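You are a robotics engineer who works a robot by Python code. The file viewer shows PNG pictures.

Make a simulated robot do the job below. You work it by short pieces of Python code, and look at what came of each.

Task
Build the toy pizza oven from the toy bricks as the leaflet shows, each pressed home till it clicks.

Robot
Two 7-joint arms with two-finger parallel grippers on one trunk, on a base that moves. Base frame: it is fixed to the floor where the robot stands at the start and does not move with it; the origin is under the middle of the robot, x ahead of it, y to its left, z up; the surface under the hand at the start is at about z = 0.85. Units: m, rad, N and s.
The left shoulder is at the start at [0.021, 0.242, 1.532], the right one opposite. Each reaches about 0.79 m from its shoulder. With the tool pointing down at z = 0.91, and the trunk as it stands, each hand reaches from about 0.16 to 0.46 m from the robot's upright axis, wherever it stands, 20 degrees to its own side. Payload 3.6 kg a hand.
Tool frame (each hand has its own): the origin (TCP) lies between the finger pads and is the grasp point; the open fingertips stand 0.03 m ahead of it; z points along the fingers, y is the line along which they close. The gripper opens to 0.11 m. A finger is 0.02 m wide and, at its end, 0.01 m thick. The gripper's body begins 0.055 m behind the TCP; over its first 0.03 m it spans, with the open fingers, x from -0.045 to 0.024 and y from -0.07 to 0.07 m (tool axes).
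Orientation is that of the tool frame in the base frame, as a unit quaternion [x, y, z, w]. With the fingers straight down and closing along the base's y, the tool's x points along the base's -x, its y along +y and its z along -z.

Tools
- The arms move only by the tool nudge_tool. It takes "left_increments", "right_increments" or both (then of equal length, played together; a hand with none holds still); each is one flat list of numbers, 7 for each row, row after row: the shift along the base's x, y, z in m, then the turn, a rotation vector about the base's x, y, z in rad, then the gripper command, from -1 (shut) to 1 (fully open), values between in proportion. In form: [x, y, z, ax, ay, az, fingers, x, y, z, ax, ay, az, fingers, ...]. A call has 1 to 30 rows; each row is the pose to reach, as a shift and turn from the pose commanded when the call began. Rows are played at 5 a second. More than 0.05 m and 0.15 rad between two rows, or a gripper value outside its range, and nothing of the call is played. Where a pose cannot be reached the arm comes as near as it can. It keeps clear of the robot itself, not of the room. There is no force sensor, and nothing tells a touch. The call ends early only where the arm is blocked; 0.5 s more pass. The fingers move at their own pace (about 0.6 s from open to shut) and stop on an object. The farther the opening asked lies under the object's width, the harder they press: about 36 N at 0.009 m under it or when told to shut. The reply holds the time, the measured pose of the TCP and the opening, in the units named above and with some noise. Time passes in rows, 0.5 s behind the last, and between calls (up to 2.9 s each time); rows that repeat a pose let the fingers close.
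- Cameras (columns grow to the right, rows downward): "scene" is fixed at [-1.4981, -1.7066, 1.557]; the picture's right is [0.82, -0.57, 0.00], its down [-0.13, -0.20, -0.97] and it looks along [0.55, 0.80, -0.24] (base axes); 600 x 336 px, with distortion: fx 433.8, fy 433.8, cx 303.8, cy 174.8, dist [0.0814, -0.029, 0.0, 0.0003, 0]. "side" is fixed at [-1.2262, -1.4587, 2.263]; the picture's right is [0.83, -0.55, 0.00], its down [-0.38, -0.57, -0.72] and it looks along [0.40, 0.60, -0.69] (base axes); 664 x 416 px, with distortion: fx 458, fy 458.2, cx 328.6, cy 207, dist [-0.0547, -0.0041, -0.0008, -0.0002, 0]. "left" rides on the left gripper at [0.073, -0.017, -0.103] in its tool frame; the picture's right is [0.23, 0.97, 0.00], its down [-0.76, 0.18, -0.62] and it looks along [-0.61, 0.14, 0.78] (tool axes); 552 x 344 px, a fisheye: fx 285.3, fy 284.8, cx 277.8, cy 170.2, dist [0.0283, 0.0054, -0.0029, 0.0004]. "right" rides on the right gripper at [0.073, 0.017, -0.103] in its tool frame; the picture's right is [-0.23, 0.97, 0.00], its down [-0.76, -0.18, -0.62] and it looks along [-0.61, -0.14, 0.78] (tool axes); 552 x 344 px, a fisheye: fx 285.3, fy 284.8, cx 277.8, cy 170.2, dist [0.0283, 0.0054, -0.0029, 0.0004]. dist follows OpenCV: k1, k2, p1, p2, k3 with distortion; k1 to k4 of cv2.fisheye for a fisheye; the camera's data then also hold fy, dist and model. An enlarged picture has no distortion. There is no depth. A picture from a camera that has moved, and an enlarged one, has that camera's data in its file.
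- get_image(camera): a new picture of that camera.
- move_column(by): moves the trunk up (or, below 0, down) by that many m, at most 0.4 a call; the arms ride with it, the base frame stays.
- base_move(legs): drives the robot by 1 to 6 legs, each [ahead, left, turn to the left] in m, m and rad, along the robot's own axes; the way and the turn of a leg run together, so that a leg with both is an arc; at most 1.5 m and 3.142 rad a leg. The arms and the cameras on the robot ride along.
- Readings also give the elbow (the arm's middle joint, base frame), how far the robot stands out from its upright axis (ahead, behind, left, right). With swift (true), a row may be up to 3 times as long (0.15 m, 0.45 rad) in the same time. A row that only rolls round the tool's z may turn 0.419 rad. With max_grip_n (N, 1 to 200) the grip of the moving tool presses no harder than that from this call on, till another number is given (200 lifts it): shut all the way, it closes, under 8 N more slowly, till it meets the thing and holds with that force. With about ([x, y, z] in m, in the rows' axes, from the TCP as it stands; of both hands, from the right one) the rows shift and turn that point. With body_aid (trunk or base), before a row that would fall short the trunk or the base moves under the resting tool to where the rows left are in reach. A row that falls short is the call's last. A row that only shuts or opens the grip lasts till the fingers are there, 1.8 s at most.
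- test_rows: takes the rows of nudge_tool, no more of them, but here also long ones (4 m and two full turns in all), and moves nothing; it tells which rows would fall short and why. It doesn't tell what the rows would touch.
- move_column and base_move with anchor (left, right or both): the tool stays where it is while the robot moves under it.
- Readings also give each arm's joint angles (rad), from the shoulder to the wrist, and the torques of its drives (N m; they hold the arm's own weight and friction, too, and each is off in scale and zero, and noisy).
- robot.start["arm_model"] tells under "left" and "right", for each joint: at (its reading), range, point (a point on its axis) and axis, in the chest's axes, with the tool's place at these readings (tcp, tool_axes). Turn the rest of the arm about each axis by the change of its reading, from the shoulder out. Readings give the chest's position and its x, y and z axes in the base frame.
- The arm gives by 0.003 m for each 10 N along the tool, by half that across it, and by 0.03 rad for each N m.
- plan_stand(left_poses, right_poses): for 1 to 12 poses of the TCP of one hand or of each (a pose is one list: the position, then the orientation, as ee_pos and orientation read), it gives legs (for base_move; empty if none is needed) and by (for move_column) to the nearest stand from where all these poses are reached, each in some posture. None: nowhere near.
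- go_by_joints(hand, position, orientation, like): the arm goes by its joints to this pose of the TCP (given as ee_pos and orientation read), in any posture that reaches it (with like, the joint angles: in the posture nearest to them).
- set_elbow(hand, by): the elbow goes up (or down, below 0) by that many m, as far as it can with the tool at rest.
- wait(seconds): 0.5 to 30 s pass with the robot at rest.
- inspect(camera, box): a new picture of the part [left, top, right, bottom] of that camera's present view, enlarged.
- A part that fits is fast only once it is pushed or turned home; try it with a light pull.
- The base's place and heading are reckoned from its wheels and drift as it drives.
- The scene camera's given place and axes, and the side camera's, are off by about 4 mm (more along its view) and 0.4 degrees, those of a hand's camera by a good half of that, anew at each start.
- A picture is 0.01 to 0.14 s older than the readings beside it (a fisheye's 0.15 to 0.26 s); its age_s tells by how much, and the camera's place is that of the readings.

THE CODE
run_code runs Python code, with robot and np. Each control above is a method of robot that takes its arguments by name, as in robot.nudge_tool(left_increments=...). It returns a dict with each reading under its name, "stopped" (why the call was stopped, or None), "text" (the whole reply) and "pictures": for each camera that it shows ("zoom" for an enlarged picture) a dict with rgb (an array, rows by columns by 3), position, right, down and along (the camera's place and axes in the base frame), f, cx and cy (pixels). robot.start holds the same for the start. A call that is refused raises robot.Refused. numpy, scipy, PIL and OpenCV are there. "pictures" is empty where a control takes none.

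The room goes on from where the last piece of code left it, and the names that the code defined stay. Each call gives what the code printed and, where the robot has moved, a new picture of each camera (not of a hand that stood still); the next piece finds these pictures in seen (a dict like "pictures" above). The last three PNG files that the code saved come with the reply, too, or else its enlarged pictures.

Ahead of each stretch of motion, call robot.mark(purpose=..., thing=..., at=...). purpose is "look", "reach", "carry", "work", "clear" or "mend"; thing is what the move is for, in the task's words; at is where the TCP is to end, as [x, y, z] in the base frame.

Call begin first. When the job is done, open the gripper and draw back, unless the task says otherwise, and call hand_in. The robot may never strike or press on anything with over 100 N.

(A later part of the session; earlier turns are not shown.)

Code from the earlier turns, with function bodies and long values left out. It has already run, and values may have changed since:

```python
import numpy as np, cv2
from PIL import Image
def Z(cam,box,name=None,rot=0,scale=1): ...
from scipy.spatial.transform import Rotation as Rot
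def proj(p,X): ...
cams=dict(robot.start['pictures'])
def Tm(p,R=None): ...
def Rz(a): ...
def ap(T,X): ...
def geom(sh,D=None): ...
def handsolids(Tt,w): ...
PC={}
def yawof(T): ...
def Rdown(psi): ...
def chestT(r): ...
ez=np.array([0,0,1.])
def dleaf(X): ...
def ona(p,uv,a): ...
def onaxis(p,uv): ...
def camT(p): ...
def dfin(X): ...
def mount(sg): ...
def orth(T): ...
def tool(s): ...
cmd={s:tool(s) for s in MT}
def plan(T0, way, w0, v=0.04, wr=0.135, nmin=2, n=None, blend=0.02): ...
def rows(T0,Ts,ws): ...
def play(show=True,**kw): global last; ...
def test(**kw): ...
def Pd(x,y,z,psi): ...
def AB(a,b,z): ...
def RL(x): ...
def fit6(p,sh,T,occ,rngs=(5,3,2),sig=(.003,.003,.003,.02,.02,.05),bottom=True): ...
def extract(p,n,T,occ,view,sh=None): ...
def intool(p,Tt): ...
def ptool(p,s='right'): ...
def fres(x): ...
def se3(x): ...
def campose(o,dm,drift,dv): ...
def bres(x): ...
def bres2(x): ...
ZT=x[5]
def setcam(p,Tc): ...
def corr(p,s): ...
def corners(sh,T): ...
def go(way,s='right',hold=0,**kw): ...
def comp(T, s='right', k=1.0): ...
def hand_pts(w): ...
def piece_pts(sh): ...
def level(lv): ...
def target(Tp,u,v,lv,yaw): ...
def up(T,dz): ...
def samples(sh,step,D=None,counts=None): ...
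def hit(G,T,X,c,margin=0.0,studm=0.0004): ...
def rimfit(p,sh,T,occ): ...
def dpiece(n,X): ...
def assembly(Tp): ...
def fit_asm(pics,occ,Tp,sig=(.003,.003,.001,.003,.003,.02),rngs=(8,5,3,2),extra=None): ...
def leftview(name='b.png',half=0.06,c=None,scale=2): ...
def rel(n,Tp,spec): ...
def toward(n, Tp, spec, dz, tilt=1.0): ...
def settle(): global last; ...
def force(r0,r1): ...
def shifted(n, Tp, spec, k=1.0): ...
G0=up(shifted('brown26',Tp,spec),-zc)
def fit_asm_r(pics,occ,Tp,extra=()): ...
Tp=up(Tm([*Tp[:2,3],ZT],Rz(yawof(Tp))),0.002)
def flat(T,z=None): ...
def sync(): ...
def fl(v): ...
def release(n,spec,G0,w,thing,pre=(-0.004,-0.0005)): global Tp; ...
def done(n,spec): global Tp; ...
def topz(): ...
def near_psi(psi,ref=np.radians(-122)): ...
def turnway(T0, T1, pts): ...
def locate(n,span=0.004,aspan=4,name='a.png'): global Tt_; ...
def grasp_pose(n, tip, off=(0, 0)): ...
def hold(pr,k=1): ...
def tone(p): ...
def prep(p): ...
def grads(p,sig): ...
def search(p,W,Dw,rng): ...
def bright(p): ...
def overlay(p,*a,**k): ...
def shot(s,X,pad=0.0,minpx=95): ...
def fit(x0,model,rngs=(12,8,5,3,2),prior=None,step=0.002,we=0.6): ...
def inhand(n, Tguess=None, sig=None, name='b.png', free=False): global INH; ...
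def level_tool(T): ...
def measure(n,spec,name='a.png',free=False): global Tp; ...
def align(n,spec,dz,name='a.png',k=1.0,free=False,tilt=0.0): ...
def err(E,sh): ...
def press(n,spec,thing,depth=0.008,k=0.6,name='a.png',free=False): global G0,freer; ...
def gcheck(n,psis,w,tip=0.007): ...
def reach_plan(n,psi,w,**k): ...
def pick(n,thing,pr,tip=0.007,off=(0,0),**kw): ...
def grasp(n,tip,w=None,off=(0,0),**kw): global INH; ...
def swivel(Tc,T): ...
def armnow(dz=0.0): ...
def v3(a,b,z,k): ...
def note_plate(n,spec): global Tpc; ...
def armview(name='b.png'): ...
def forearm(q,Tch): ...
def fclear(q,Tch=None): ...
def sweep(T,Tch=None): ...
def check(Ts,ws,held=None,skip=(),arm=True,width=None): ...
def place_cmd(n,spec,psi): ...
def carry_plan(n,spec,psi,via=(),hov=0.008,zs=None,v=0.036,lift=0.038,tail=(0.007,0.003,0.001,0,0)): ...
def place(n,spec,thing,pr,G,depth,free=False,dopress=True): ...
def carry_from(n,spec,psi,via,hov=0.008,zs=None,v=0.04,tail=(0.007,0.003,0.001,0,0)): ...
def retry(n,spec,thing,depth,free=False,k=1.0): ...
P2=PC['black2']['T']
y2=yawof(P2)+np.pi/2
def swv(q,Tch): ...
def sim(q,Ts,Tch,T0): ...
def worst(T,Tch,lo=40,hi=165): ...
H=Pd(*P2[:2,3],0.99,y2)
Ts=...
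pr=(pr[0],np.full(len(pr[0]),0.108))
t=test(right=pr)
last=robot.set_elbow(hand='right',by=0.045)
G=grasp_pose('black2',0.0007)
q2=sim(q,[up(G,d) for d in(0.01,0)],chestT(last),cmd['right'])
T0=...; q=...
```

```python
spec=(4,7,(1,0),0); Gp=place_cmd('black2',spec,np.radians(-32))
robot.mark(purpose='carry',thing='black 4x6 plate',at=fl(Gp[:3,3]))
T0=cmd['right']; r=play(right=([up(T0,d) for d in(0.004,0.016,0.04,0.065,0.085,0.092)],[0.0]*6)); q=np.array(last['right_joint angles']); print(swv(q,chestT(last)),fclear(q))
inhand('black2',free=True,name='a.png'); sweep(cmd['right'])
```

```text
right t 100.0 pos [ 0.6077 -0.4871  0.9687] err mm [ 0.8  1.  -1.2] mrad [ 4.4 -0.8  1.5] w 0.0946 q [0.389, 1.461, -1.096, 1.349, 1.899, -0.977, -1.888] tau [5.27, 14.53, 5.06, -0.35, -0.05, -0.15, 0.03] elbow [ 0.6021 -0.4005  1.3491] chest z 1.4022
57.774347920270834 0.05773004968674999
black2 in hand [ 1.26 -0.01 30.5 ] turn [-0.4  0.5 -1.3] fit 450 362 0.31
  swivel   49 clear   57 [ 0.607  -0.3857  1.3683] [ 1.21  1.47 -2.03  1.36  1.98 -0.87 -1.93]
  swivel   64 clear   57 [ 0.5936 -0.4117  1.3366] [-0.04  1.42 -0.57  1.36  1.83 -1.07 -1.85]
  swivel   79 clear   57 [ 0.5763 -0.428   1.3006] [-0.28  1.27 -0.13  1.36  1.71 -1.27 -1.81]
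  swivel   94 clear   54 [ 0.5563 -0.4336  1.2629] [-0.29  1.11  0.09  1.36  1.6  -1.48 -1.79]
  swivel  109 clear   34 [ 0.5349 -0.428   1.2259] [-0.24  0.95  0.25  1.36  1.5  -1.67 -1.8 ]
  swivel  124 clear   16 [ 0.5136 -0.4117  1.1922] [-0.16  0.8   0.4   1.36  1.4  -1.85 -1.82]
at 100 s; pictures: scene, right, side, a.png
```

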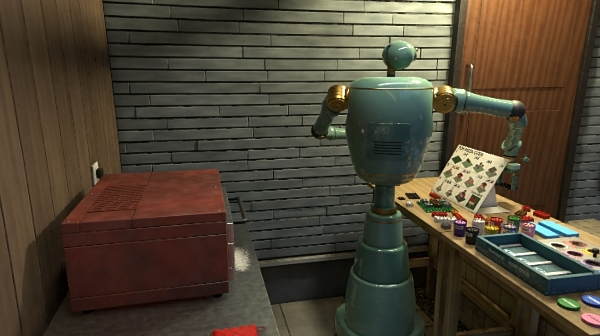

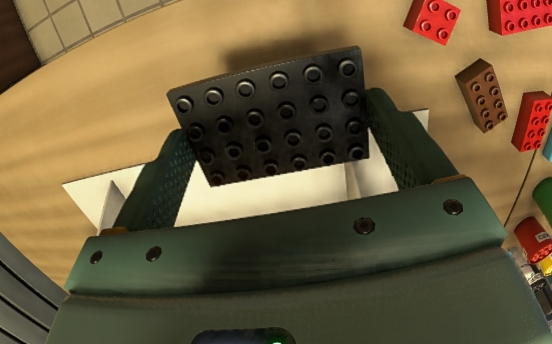

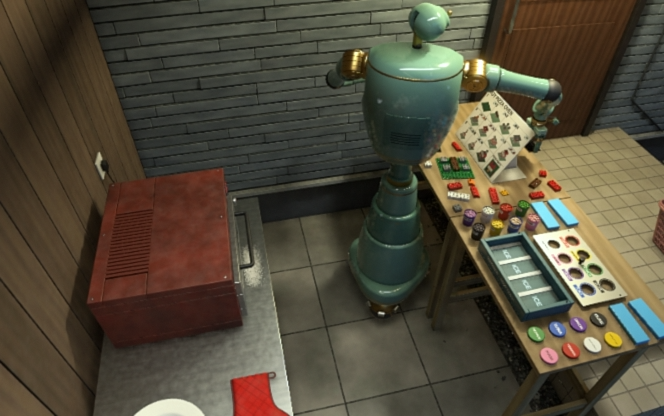

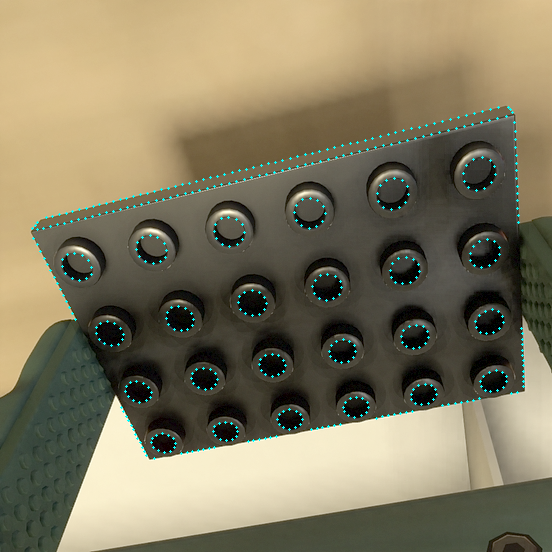

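```python
last=robot.set_elbow(hand='right',by=-0.10); q=np.array(last['right_joint angles']); print(last['stopped'],last['t'],q,swv(q,chestT(last)),fclear(q))
T0=cmd['right']; yy=yawof(T0)
pr=plan(T0,[(Tm(AB(0.747,-0.30,1.0),Rdown(yy)),0),(Tm(AB(0.745,-0.43,0.995),Rdown(yy)),0),(Tm(AB(0.70,-0.475,0.975),Rdown(yy)),0)],0,blend=0.03,v=0.04); pr=(pr[0],np.zeros(len(pr[0])))
o=check(*pr,held='black2',width=0.095); sim(q,pr[0],chestT(last),T0); t=test(right=pr)
if 'every row' in t['text'] and o['arm-leaf'][0]>0.03 and 'IK' not in o and o['leaflet'][0]>0.02:
    r=play(right=pr); q=np.array(last['right_joint angles']); print(swv(q,chestT(last)),fclear(q))
    pr,G=carry_from('black2',spec,np.radians(-32),[v3(0.44,-0.465,0.935,0.7),v3(0.39,-0.36,0.93,0.95)],hov=0.008); o=check(*pr,held='black2',width=0.095); t=test(right=pr)
```

```text
None 101.9 [-0.272  1.08   0.112  1.349  1.59  -1.517 -1.794] 97.52151670872547 0.05147037913886712
9 rows; {'leaflet': (44.4, 7), 'arm-leaf': (56.0, 0), 'elbow limit': (1063.6, 8)} q end [-1.    0.74  0.86  1.45  1.61 -1.45 -2.3 ]
     [ 0.7428 -0.2471  0.9748] True swivel 96 clear 56 [-0.35  1.09  0.17  1.38  1.6  -1.51 -1.8 ]
     [ 0.7451 -0.276   0.9885] True swivel 93 clear 68 [-0.53  1.11  0.34  1.42  1.64 -1.5  -1.83]
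     [ 0.7466 -0.3097  0.9985] True swivel 93 clear 75 [-0.68  1.07  0.51  1.45  1.66 -1.52 -1.89]
     [ 0.7463 -0.3457  0.9982] True swivel 94 clear 75 [-0.77  1.01  0.63  1.44  1.66 -1.53 -1.98]
     [ 0.7457 -0.3819  0.9969] True swivel 94 clear 74 [-0.83  0.95  0.72  1.42  1.66 -1.54 -2.07]
     [ 0.744  -0.4175  0.995 ] True swivel 95 clear 80 [-0.87  0.9   0.79  1.38  1.66 -1.54 -2.17]
     [ 0.7286 -0.446   0.9877] True swivel 94 clear 79 [-0.92  0.83  0.83  1.4   1.64 -1.52 -2.24]
     [ 0.7075 -0.4675  0.9783] True swivel 94 clear 77 [-0.96  0.75  0.86  1.44  1.61 -1.49 -2.28]
     [ 0.7   -0.475  0.975] True swivel 93 clear 78 [-0.97  0.73  0.87  1.45  1.6  -1.48 -2.3 ]
every row is in reach
right t 104.2 pos [ 0.4825 -0.696   0.9743] err mm [ 0.4 -0.8 -0.7] mrad [ 3.4 -0.8  1.8] w 0.0946 q [-0.864, 0.667, 0.929, 1.435, 1.553, -1.613, -2.309] tau [-4.2, 8.71, 5.9, 2.51, -0.14, -0.08, 0.0] elbow [ 0.4329 -0.5476  1.2443] chest z 1.4029
102.97706572734877 0.08080802142752125
21 rows; {'leaflet': (29.4, 3), 'arm-leaf': (58.2, 2), 'elbow limit': (193.6, 11), 'greyE': (3.6, 20), 'brown26': (3.5, 20), 'greyA': (3.5, 20)} q end [-0.53 -0.25  0.33  2.18  0.59 -1.93 -1.58]
every row is in reach
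at 104 s; pictures: scene, right, side
```

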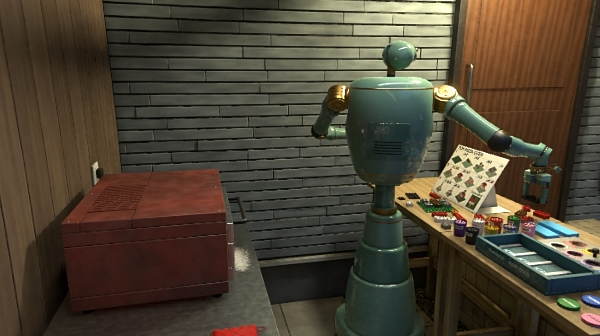

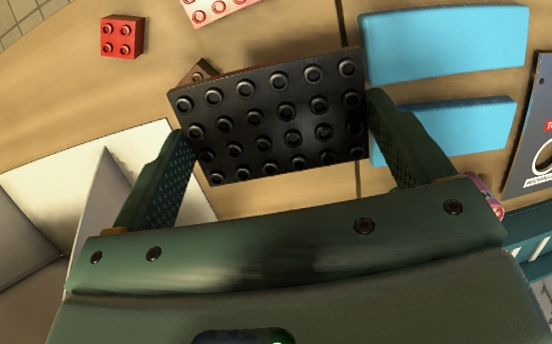

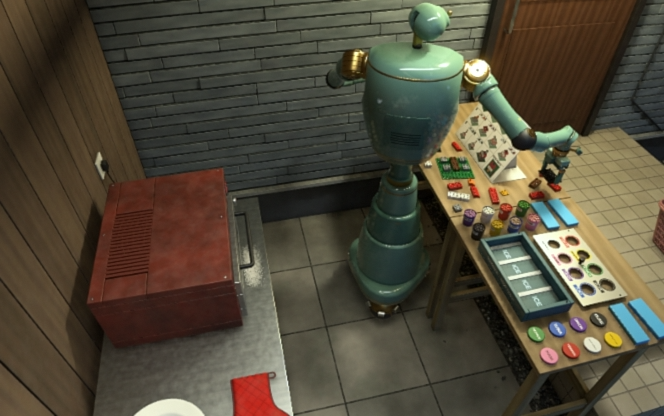

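```python
def measure(n,spec,name='a.png',free=False,wide=None):
    global Tp
    Tt=tool('right'); w=last['right_gripper_width']+0.001
    pih=inhand(n,name=None,free=free)
    oc=handsolids(Tt,w)+[(dict(geom(PC[n]['sh']),m=0.0005),PC[n]['T'])]
    Tq=np.linalg.inv(Tt)@Tp; X=corners(PC['plate']['sh'],Tq); X[:,0]=np.clip(X[:,0],-0.05,0.06); X[:,1]=np.clip(X[:,1],-0.1,0.1)
    pw=shot('right',ap(Tt,X))
    T0=flat(Tp); T2,info=fit_asm_r([pw,pih],oc,T0); print('  plate moved',np.round((T2-T0)[:3,3]*1000,2),np.round(Rot.from_matrix(T2[:3,:3]@T0[:3,:3].T).as_rotvec()*1000,1),info['n'],info['good'],round(info['med'],2),'sd',np.round(info['sd'][:3]*1000,2))
    Tp=T2; sync()
    if name:
        it=assembly(Tp)+[(PC[n]['sh'],PC[n]['T'])]; hs=handsolids(Tt,w)
        Image.fromarray(np.hstack([np.array(overlay(p,it,None,hs,scale=1,studs=False)) for p in(pw,pih)])).save(name)
    return rel(n,Tp,spec)
E=place('black2',spec,'black 4x6 plate',pr,G,0.012,free=True,dopress=False)
```

```text
right t 108.4 pos [ 0.2976 -0.3384  0.9132] err mm [0.5 0.  0.2] mrad [2.5 0.4 5.4] w 0.0946 q [-0.581, -0.056, 0.201, 2.19, 0.7, -1.934, -1.372] tau [-2.01, 1.05, 0.52, 6.09, -0.11, -0.02, -0.04] elbow [ 0.2322 -0.4445  1.1262] chest z 1.4021
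black2 in hand [ 1.23 -0.06 30.86] turn [-0.2 -1.3 -1.5] fit 451 363 0.2
  plate moved [ 2.33 -0.8  -1.72] [ 1.7 -0.1 -0.5] 924 726 0.21 sd [0.02 0.02 0.03]
  off place: mm [ 0.39 -1.52  9.09] tilt [0.2 2.1] yaw mrad 9.4
black2 in hand [ 1.23 -0.05 30.84] turn [-0.1 -2.5 -1.6] fit 451 363 0.23
  plate moved [ 0.24 -0.53 -0.74] [ 0.5  0.5 -0.1] 967 743 0.21 sd [0.02 0.02 0.03]
  off place: mm [-0.89  0.3   5.15] tilt [-0.5  2.6] yaw mrad -4.6
at 109 s; pictures: scene, right, side, a.png
```

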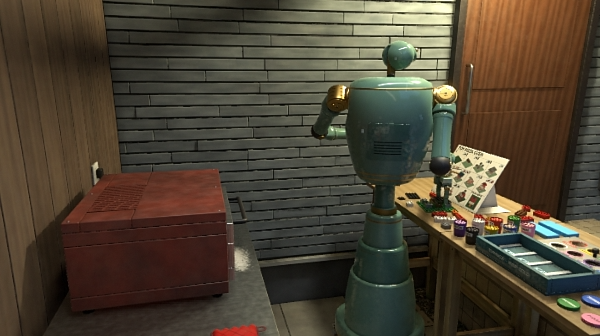

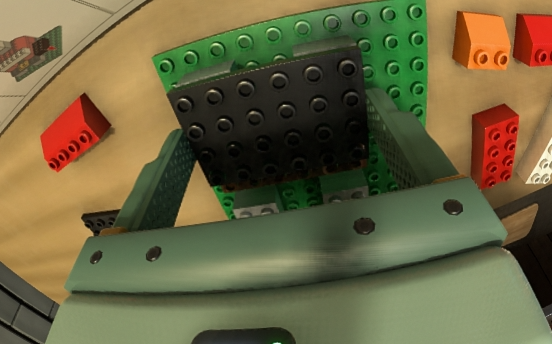

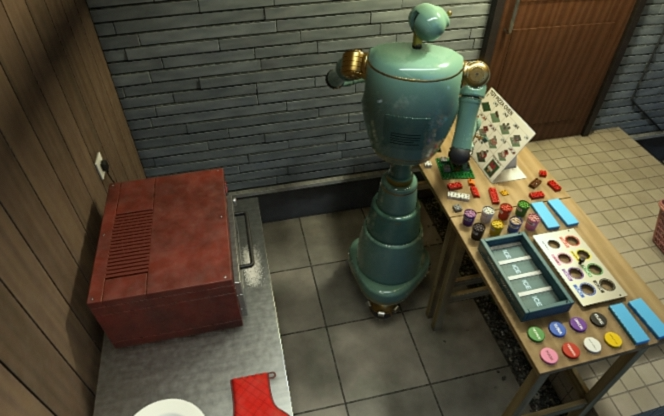

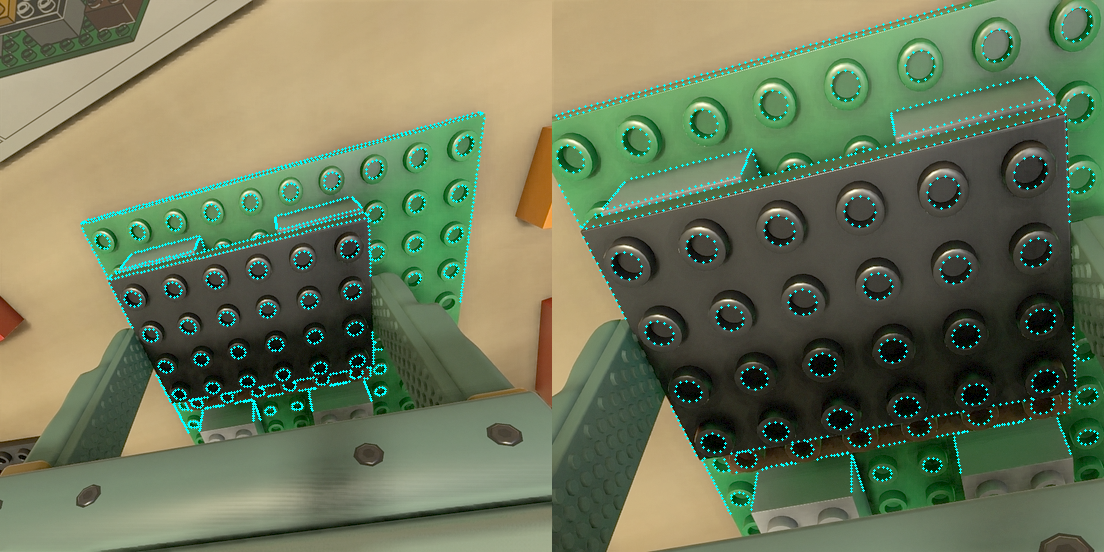

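```python
E=align('black2',spec,0.0047,k=0.9,free=True)
if err(E,PC['black2']['sh'])<0.0007: E=press('black2',spec,'black 4x6 plate',0.012,k=0.8,free=True); pl_=leftview()
```

```text
black2 in hand [ 1.22 -0.06 30.84] turn [ 0.  -3.1 -1.6] fit 451 364 0.21
  plate moved [-1.4  -0.11 -0.49] [ 0.8  1.4 -1.7] 981 755 0.2 sd [0.02 0.02 0.03]
  off place: mm [-0.06 -0.09  3.65] tilt [2.1 3.3] yaw mrad -1.1
  force [  0.7  -0.2 -33.1] None
black2 in hand [ 1.19 -0.08 30.66] turn [-0.1 -8.3 -1.1] fit 451 359 0.25
  plate moved [-0.15 -0.29 -0.48] [-0.9  3.8 -0.7] 952 755 0.21 sd [0.02 0.02 0.03]
  off place: mm [-0.07 -0.11  0.31] tilt [10. -2.] yaw mrad -0.4
at 112 s; pictures: scene, right, side, a.png, b.png
```

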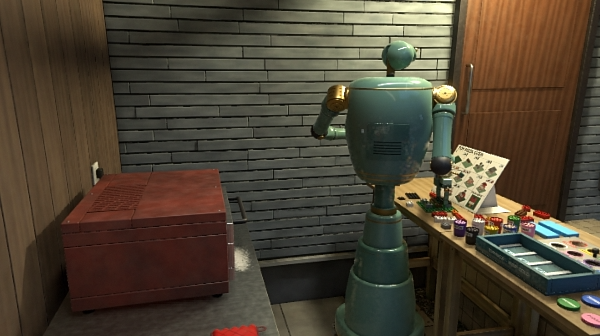

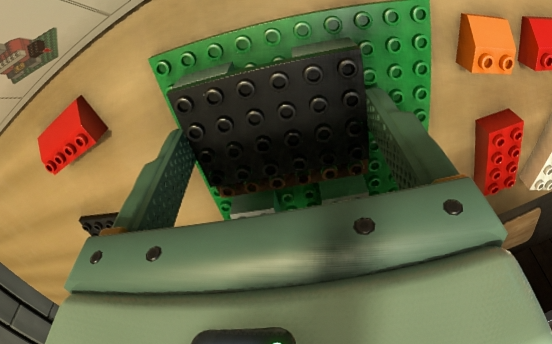

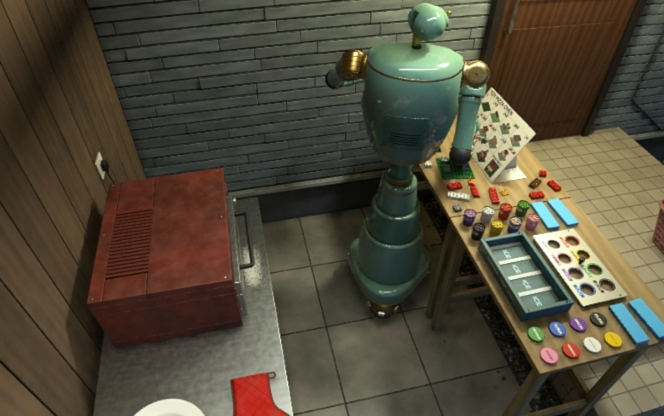

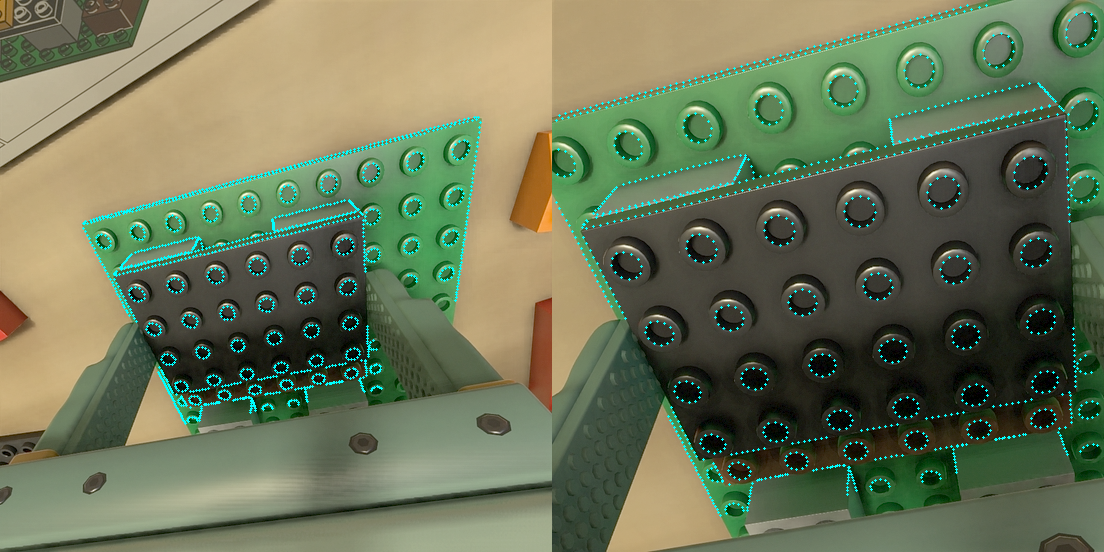

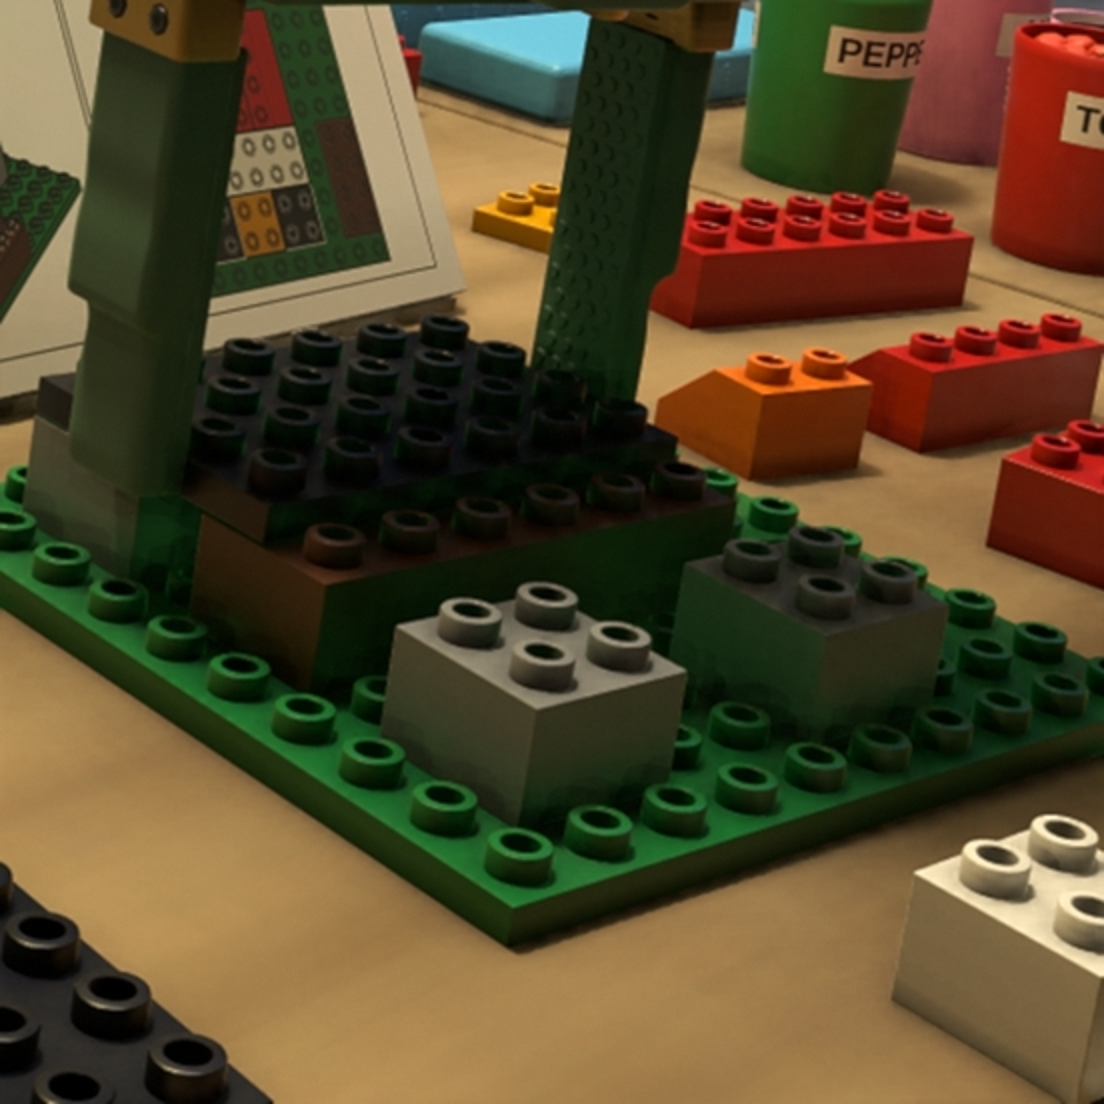

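```python
def leftzoom(u,v,z,name,half=24,scale=2):
    cams['left']=robot.get_image(camera='left')['pictures']['left']
    uv=proj(cams['left'],ap(Tp,[(u-5)*.016,(v-5)*.016,z])); p=Z('left',[uv[0]-half,uv[1]-half,uv[0]+half,uv[1]+half])
    Image.fromarray(bright(p)['rgb']).resize((552*scale,552*scale),Image.BICUBIC).rotate(180).save(name); return p
leftzoom(2.5,6,0.026,'a.png')
def piecefit(n,spec,cam='right',name=None,held=True):
    # free fit of one piece against the rest, from fresh pictures
    Tt=tool('right'); hs=handsolids(Tt,last['right_gripper_width']+0.001); sh=PC[n]['sh']; T=target(Tp,*spec)
    X=ap(np.linalg.inv(Tt),corners(sh,T)); X[:,0]=np.maximum(X[:,0],-0.04); p=shot('right',ap(Tt,X),2)
    oc=hs+[(dict(geom(s),m=-0.0001),Tq) for s,Tq in assembly(Tp) if np.linalg.norm(Tq[:3,3]-T[:3,3])>1e-4]
    T2,info=fit6(p,sh,PC[n]['T'],oc,(6,4,3,2),(.003,.003,.003,.05,.05,.05)); PC[n]['T']=T2; print(n,info['n'],info['good'],round(info['med'],2),np.round(info['sd']*1000,2)); 
    if name: overlay(p,[(sh,T2)],name,oc,scale=2,studs=False)
    return rel(n,Tp,spec)
for k in range(2): E=measure('black2',spec,None,free=True); E=piecefit('black2',spec)
```

```text
black2 in hand [ 1.19 -0.08 30.67] turn [-0.1 -8.2 -1. ] fit 451 351 0.28
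  plate moved [-0.   -0.   -0.49] [-1.1  3.8 -0. ] 948 749 0.2 sd [0.02 0.02 0.03]
  off place: mm [-0.07 -0.1   0.32] tilt [10.2 -2. ] yaw mrad -0.5
black2 451 361 0.24 [0.02 0.02 0.04 1.16 1.08 0.49]
  off place: mm [-0.07 -0.11  0.31] tilt [ 9.1 -1.7] yaw mrad 0.1
black2 in hand [ 1.18 -0.08 30.67] turn [-0.1 -8.3 -1. ] fit 451 353 0.26
  plate moved [-0.   -0.01 -0.49] [-1.   3.7 -0.1] 952 754 0.21 sd [0.02 0.02 0.03]
  off place: mm [-0.08 -0.11  0.31] tilt [10.1 -1.9] yaw mrad -0.4
black2 451 361 0.22 [0.02 0.02 0.04 1.1  1.1  0.49]
  off place: mm [-0.07 -0.1   0.32] tilt [ 8.4 -2.4] yaw mrad 0.3
at 112 s; pictures: a.png
```

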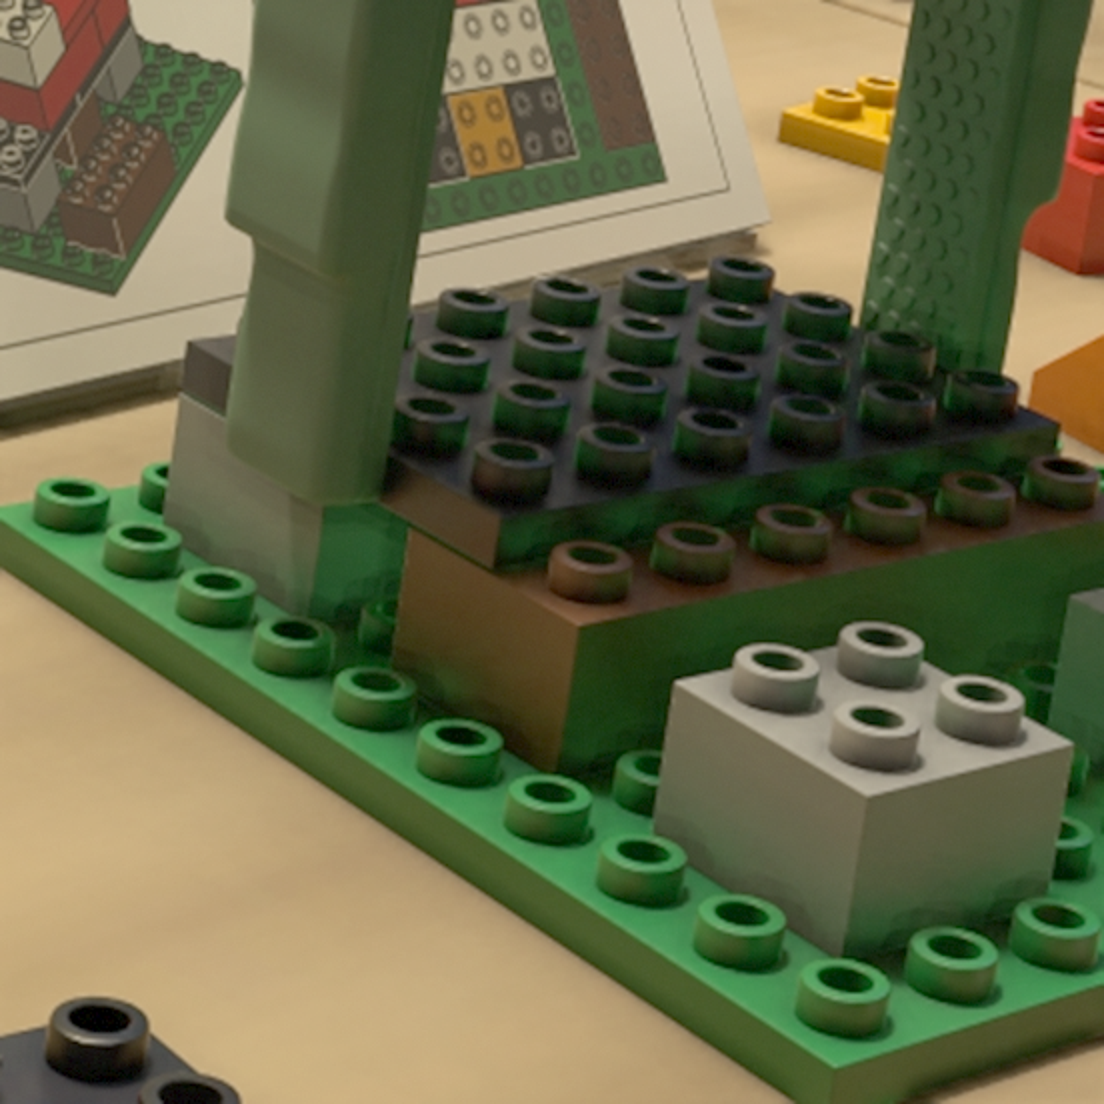

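```python
def lean(G,uvec,angle):
    # turn about the piece so that its side toward uvec goes down
    ax=np.cross(ez,uvec); c=ap(G,INH[:3,3]); return Tm(c,Rot.from_rotvec(ax/np.linalg.norm(ax)*angle).as_matrix())@Tm(-c)@G
Gl=lean(G0,-Tp[:3,0],0.015)
play(show=False,right=([up(Gl,d) for d in(-0.014,-0.0155,-0.0155)],[0.0]*3)); print(force(freer,last),last['stopped'])
E=measure('black2',spec,None,free=True); E=piecefit('black2',spec); leftzoom(2.5,6,0.026,'a.png');
```

```text
(array([ -0.1,   3. , -38.5]), array([ 0.19, -0.06,  0.02])) None
black2 in hand [ 1.25 -0.02 30.17] turn [ 0.8 -8.6 -2.1] fit 450 356 0.31
  plate moved [ 0.94  0.99 -0.11] [ 0.7  2.5 -0.9] 926 726 0.21 sd [0.02 0.02 0.03]
  off place: mm [-0.04 -0.06  0.01] tilt [-3.3 -1.1] yaw mrad 1.4
black2 450 354 0.25 [0.02 0.02 0.04 1.12 1.12 0.49]
  off place: mm [-0.06 -0.1  -0.02] tilt [1.3 0.7] yaw mrad 0.5
at 113 s; pictures: scene, side, a.png
```

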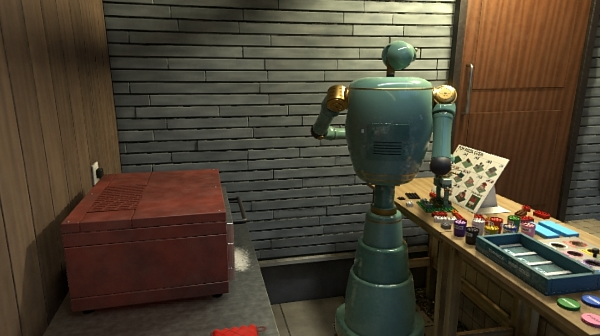

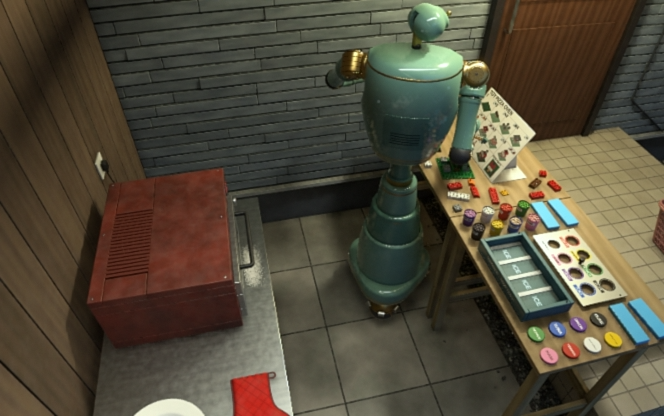

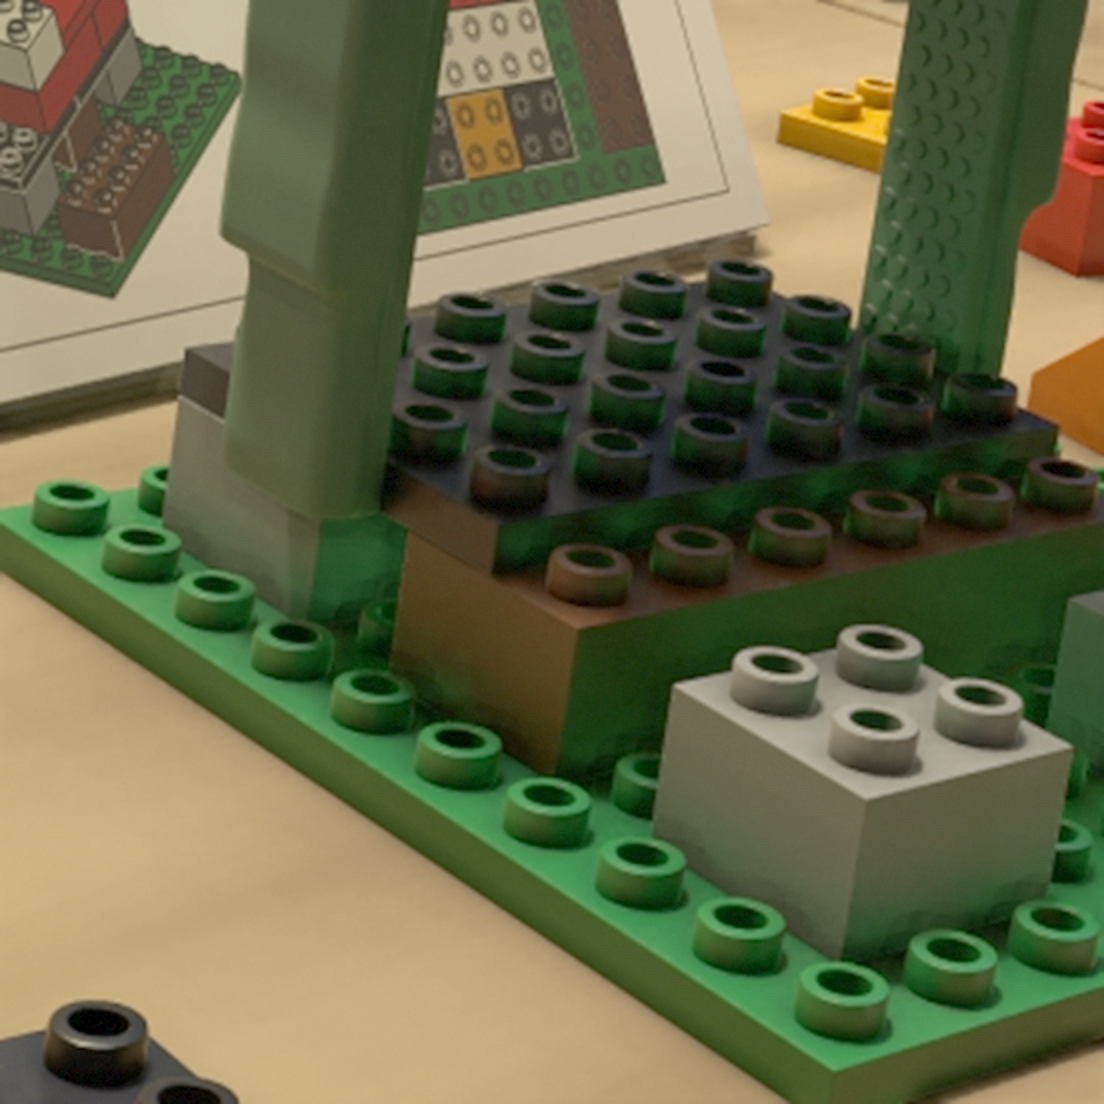

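```python
note_plate('black2',spec)
release('black2',spec,G0,0.108,'black 4x6 plate',pre=(-0.008,-0.001))
y1=yawof(PC['black1']['T'])+np.pi/2; gcheck('black1',[y1],0.108,0.001)
pr=reach_plan('black1',y1,0.108,hov=0.026,v=0.036); o=check(*pr); t=test(right=pr)
if 'every row' in t['text'] and o['leaflet'][0]>0.02:
    if pick('black1','black 4x6 plate',pr,0.0007):
        spec=(4,3,(1,0),0); pr,G=carry_plan('black1',spec,np.radians(-32),lift=0.045,hov=0.014); o=check(*pr,held='black1',width=0.095); t=test(right=pr)
```

```text
plate in command frame [ 0.2631 -0.3367  0.8494] -121.95 seen [ 0.2642 -0.3359  0.8492] -122.18
-34 3 rows; {'leaflet': (124.8, 2)} q end 
10 rows; {'leaflet': (69.1, 0), 'greyA': (5.5, 0), 'brown26': (6.8, 0), 'greyE': (7.4, 0), 'black2': (4.9, 0), 'arm-leaf': (148.2, 0), 'elbow limit': (280.7, 1)} q end [-0.13 -0.25 -0.06  1.81  0.43 -2.04 -1.07]
every row is in reach
right t 116.3 pos [ 0.306  -0.1448  0.9046] err mm [ 0.4 -0.5 -0.7] mrad [ 2.5 -4.9  3.4] w 0.1077 q [-0.099, -0.031, -0.243, 1.813, 0.653, -2.093, -0.815] tau [4.51, -1.65, -0.3, 6.14, -0.11, -0.02, -0.03] elbow [ 0.2867 -0.3096  1.0899] chest z 1.4006
black1 at [ 0.3055 -0.143   0.8477] -124.35 moved [-0.   1.3 -1.7] -0.07 tilt [ 0.2 -2.6] fit 482 429 0.14
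right t 118.2 pos [ 0.3065 -0.1419  0.8795] err mm [1.5 0.7 0.4] mrad [-0.3 -3.   0.9] w 0.0947 q [-0.079, 0.002, -0.274, 1.71, 0.618, -1.967, -0.834] tau [4.77, -1.61, 0.04, 5.73, -0.03, -0.09, 0.0] elbow [ 0.2998 -0.3108  1.0885] chest z 1.4006
black1 in hand [ 0.12 -0.02 30.39] turn [-0.3 -0.9  2.9] fit 451 394 0.14
14 rows; {'leaflet': (108.8, 0), 'greyB': (10.1, 12), 'brown26': (10.0, 12), 'greyD': (10.1, 12), 'black2': (5.2, 12), 'arm-leaf': (191.3, 0), 'elbow limit': (198.9, 7)} q end [-0.64  0.2  -0.17  2.25  0.66 -1.9  -0.93]
every row is in reach
at 118 s; pictures: scene, right, side, a.png, b.png
```

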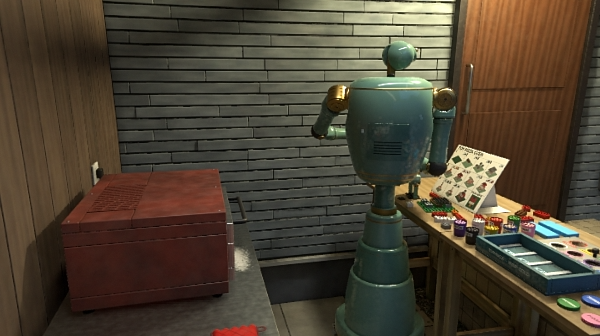

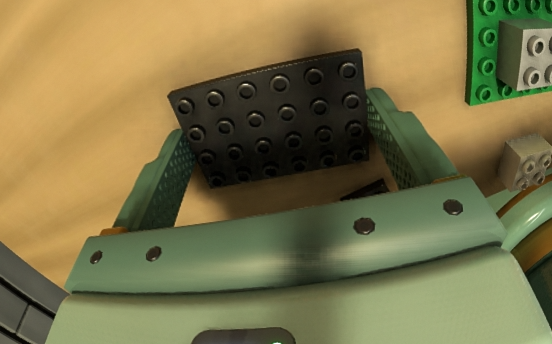

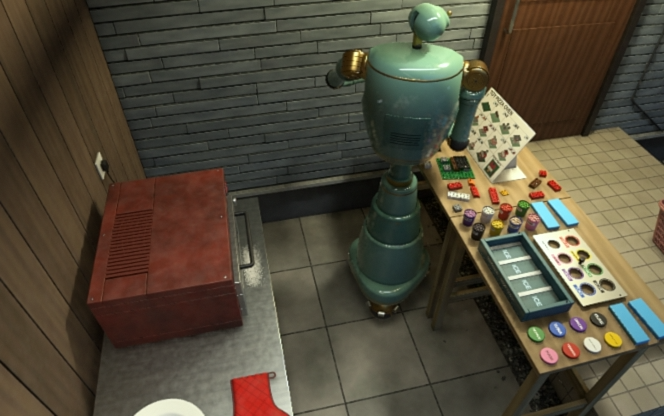

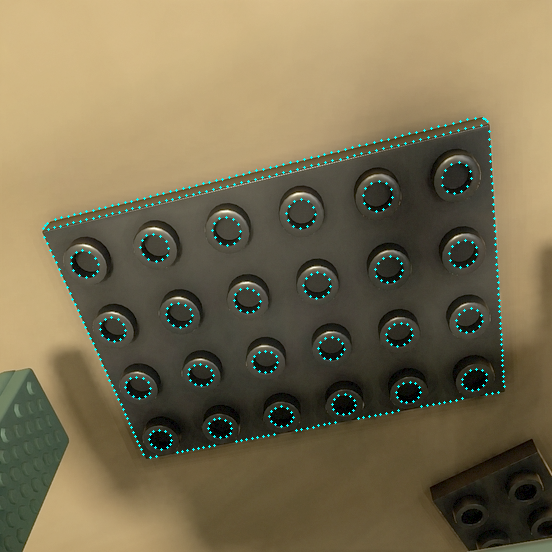

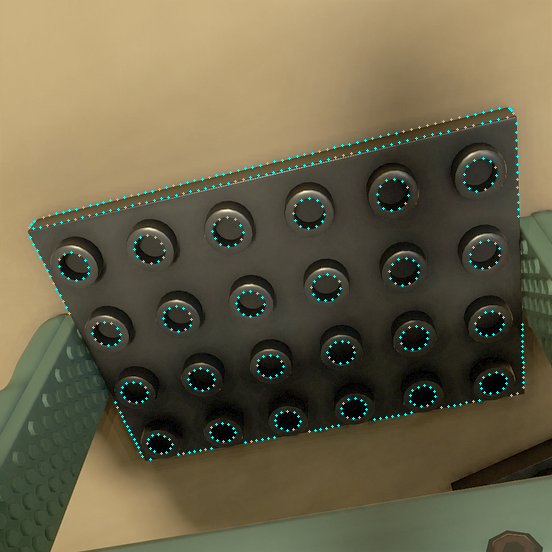

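```python
def biased(spec,du,dv): return (spec[0]+du/16,spec[1]+dv/16,spec[2],spec[3])
pr,G=carry_plan('black1',biased(spec,0,-0.5),np.radians(-32),lift=0.045,hov=0.010); o=check(*pr,held='black1',width=0.095)
robot.mark(purpose='carry',thing='black 4x6 plate',at=fl(G[:3,3])); r=play(right=pr); E=measure('black1',spec,free=True)
```

```text
14 rows; {'leaflet': (108.8, 0), 'greyB': (6.1, 13), 'brown26': (6.0, 13), 'greyD': (6.1, 13), 'black2': (3.9, 13), 'arm-leaf': (191.3, 0), 'elbow limit': (212.9, 7)} q end [-0.63  0.21 -0.18  2.23  0.65 -1.88 -0.93]
right t 121.1 pos [ 0.2444 -0.3066  0.9177] err mm [ 0.5 -0.8  2.3] mrad [-0.2 -0.4  2.4] w 0.0947 q [-0.628, 0.211, -0.173, 2.234, 0.665, -1.887, -0.932] tau [-1.74, 0.98, 0.57, 6.0, -0.03, -0.09, -0.01] elbow [ 0.2945 -0.4806  1.1395] chest z 1.4006
black1 in hand [ 0.04 -0.05 30.47] turn [-0.3 -5.4  2.7] fit 451 380 0.18
  plate moved [-0.51 -2.33  0.41] [1.6 2.  0.9] 906 609 0.24 sd [0.02 0.02 0.03]
  off place: mm [-0.54 -1.15 11.77] tilt [-0.7  2.4] yaw mrad 5.6
at 121 s; pictures: scene, right, side, a.png
```

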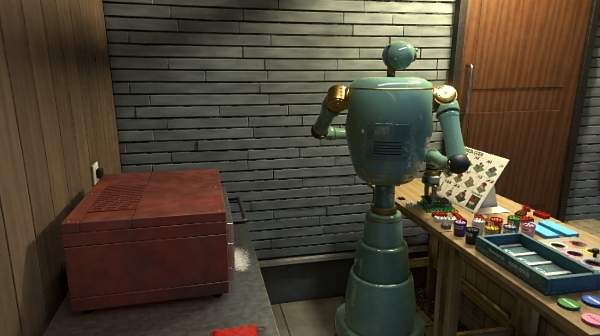

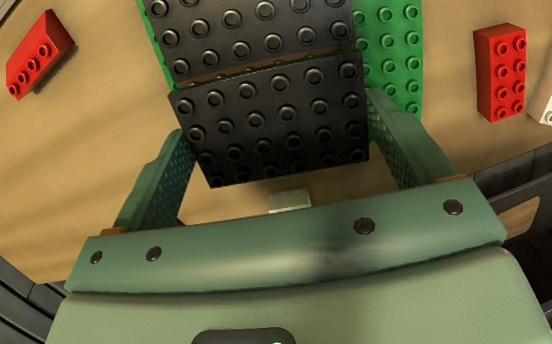

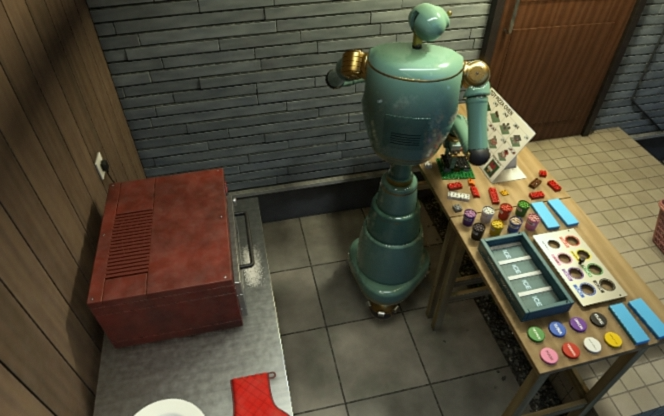

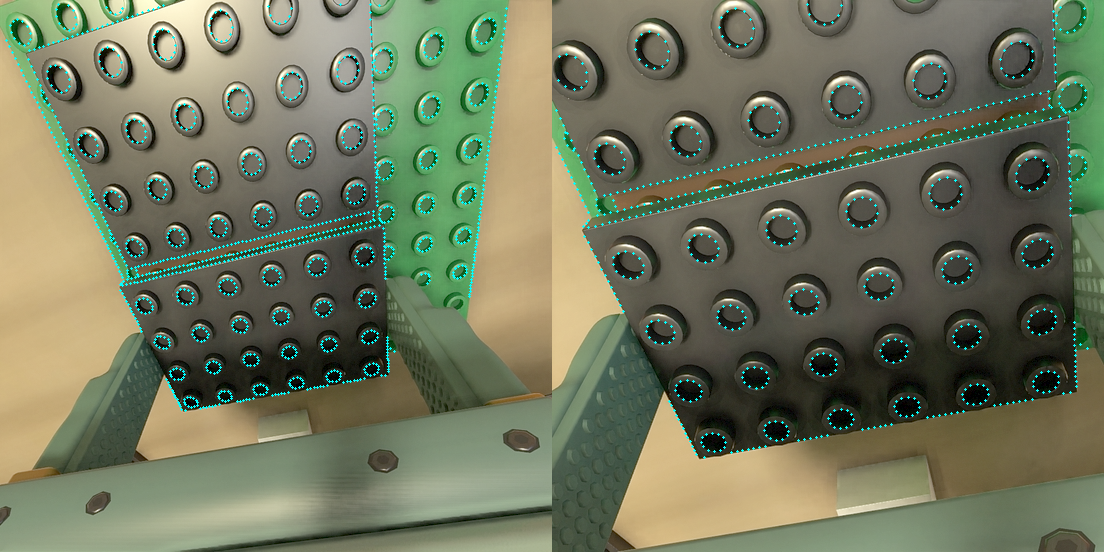

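```python
def step(n,spec,du,dv,dyaw,dz,free=False,name='a.png'):
    # shift the held piece by du, dv (mm, plate axes) and dyaw (mrad) while it sinks to dz above home
    E=np.linalg.inv(target(Tp,*spec))@PC[n]['T']; d=E[2,3]-dz; c=ap(cmd['right'],INH[:3,3]); Rp=Rz(yawof(Tp))
    G=Tm(c+Rp@[du/1000,dv/1000,-d],Rz(dyaw/1000))@Tm(-c)@cmd['right']
    Ts=[up(G,d*0.6),up(G,d*0.2),G,G] if d>0.003 else [up(G,d*0.4),G,G]
    play(show=False,right=(Ts,[0.0]*len(Ts))); return measure(n,spec,name,free)
E=step('black1',spec,0.25,0.25,-4,0.0056,free=True)
if err(E,PC['black1']['sh'])>0.0006 and E[2,3]<0.0064: E=align('black1',spec,0.0048,k=0.85,free=True)
if err(E,PC['black1']['sh'])<0.0007: E=press('black1',spec,'black 4x6 plate',0.0155,k=0.8,free=True); E=piecefit('black1',spec); leftzoom(2.5,3,0.026,'b.png')
```

```text
black1 in hand [ 0.05 -0.06 30.47] turn [-0.2 -4.9  2.7] fit 451 378 0.17
  plate moved [ 0.6   0.86 -1.02] [ 3.9 -0.1 -1.6] 906 650 0.34 sd [0.01 0.01 0.03]
  off place: mm [-0.02 -1.04  4.81] tilt [-2.4  1.4] yaw mrad 5.7
black1 in hand [ 0.05 -0.05 30.47] turn [-0.3 -4.7  2.8] fit 402 348 0.16
  plate moved [ 0.7  -0.42 -1.11] [ 3.5  1.5 -0.1] 909 685 0.21 sd [0.01 0.01 0.03]
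  off place: mm [-0.09 -0.07  3.67] tilt [-1.6 -0.1] yaw mrad -0.0
  force [  0.1   4.2 -39. ] None
black1 in hand [ 0.34  0.08 28.  ] turn [ 1.3 -2.2 -0.3] fit 451 303 0.22
  plate moved [-0.35  1.22  0.18] [ 3.4  1.7 -1.6] 935 676 0.21 sd [0.01 0.01 0.03]
  off place: mm [-0.08 -0.04  2.15] tilt [ 0.8 -6.9] yaw mrad 2.0
black1 404 321 0.17 [0.02 0.02 0.04 0.99 0.95 0.46]
  off place: mm [-0.13 -0.1   2.09] tilt [ 9.6 -5. ] yaw mrad -1.3
at 125 s; pictures: scene, right, side, a.png, b.png
```

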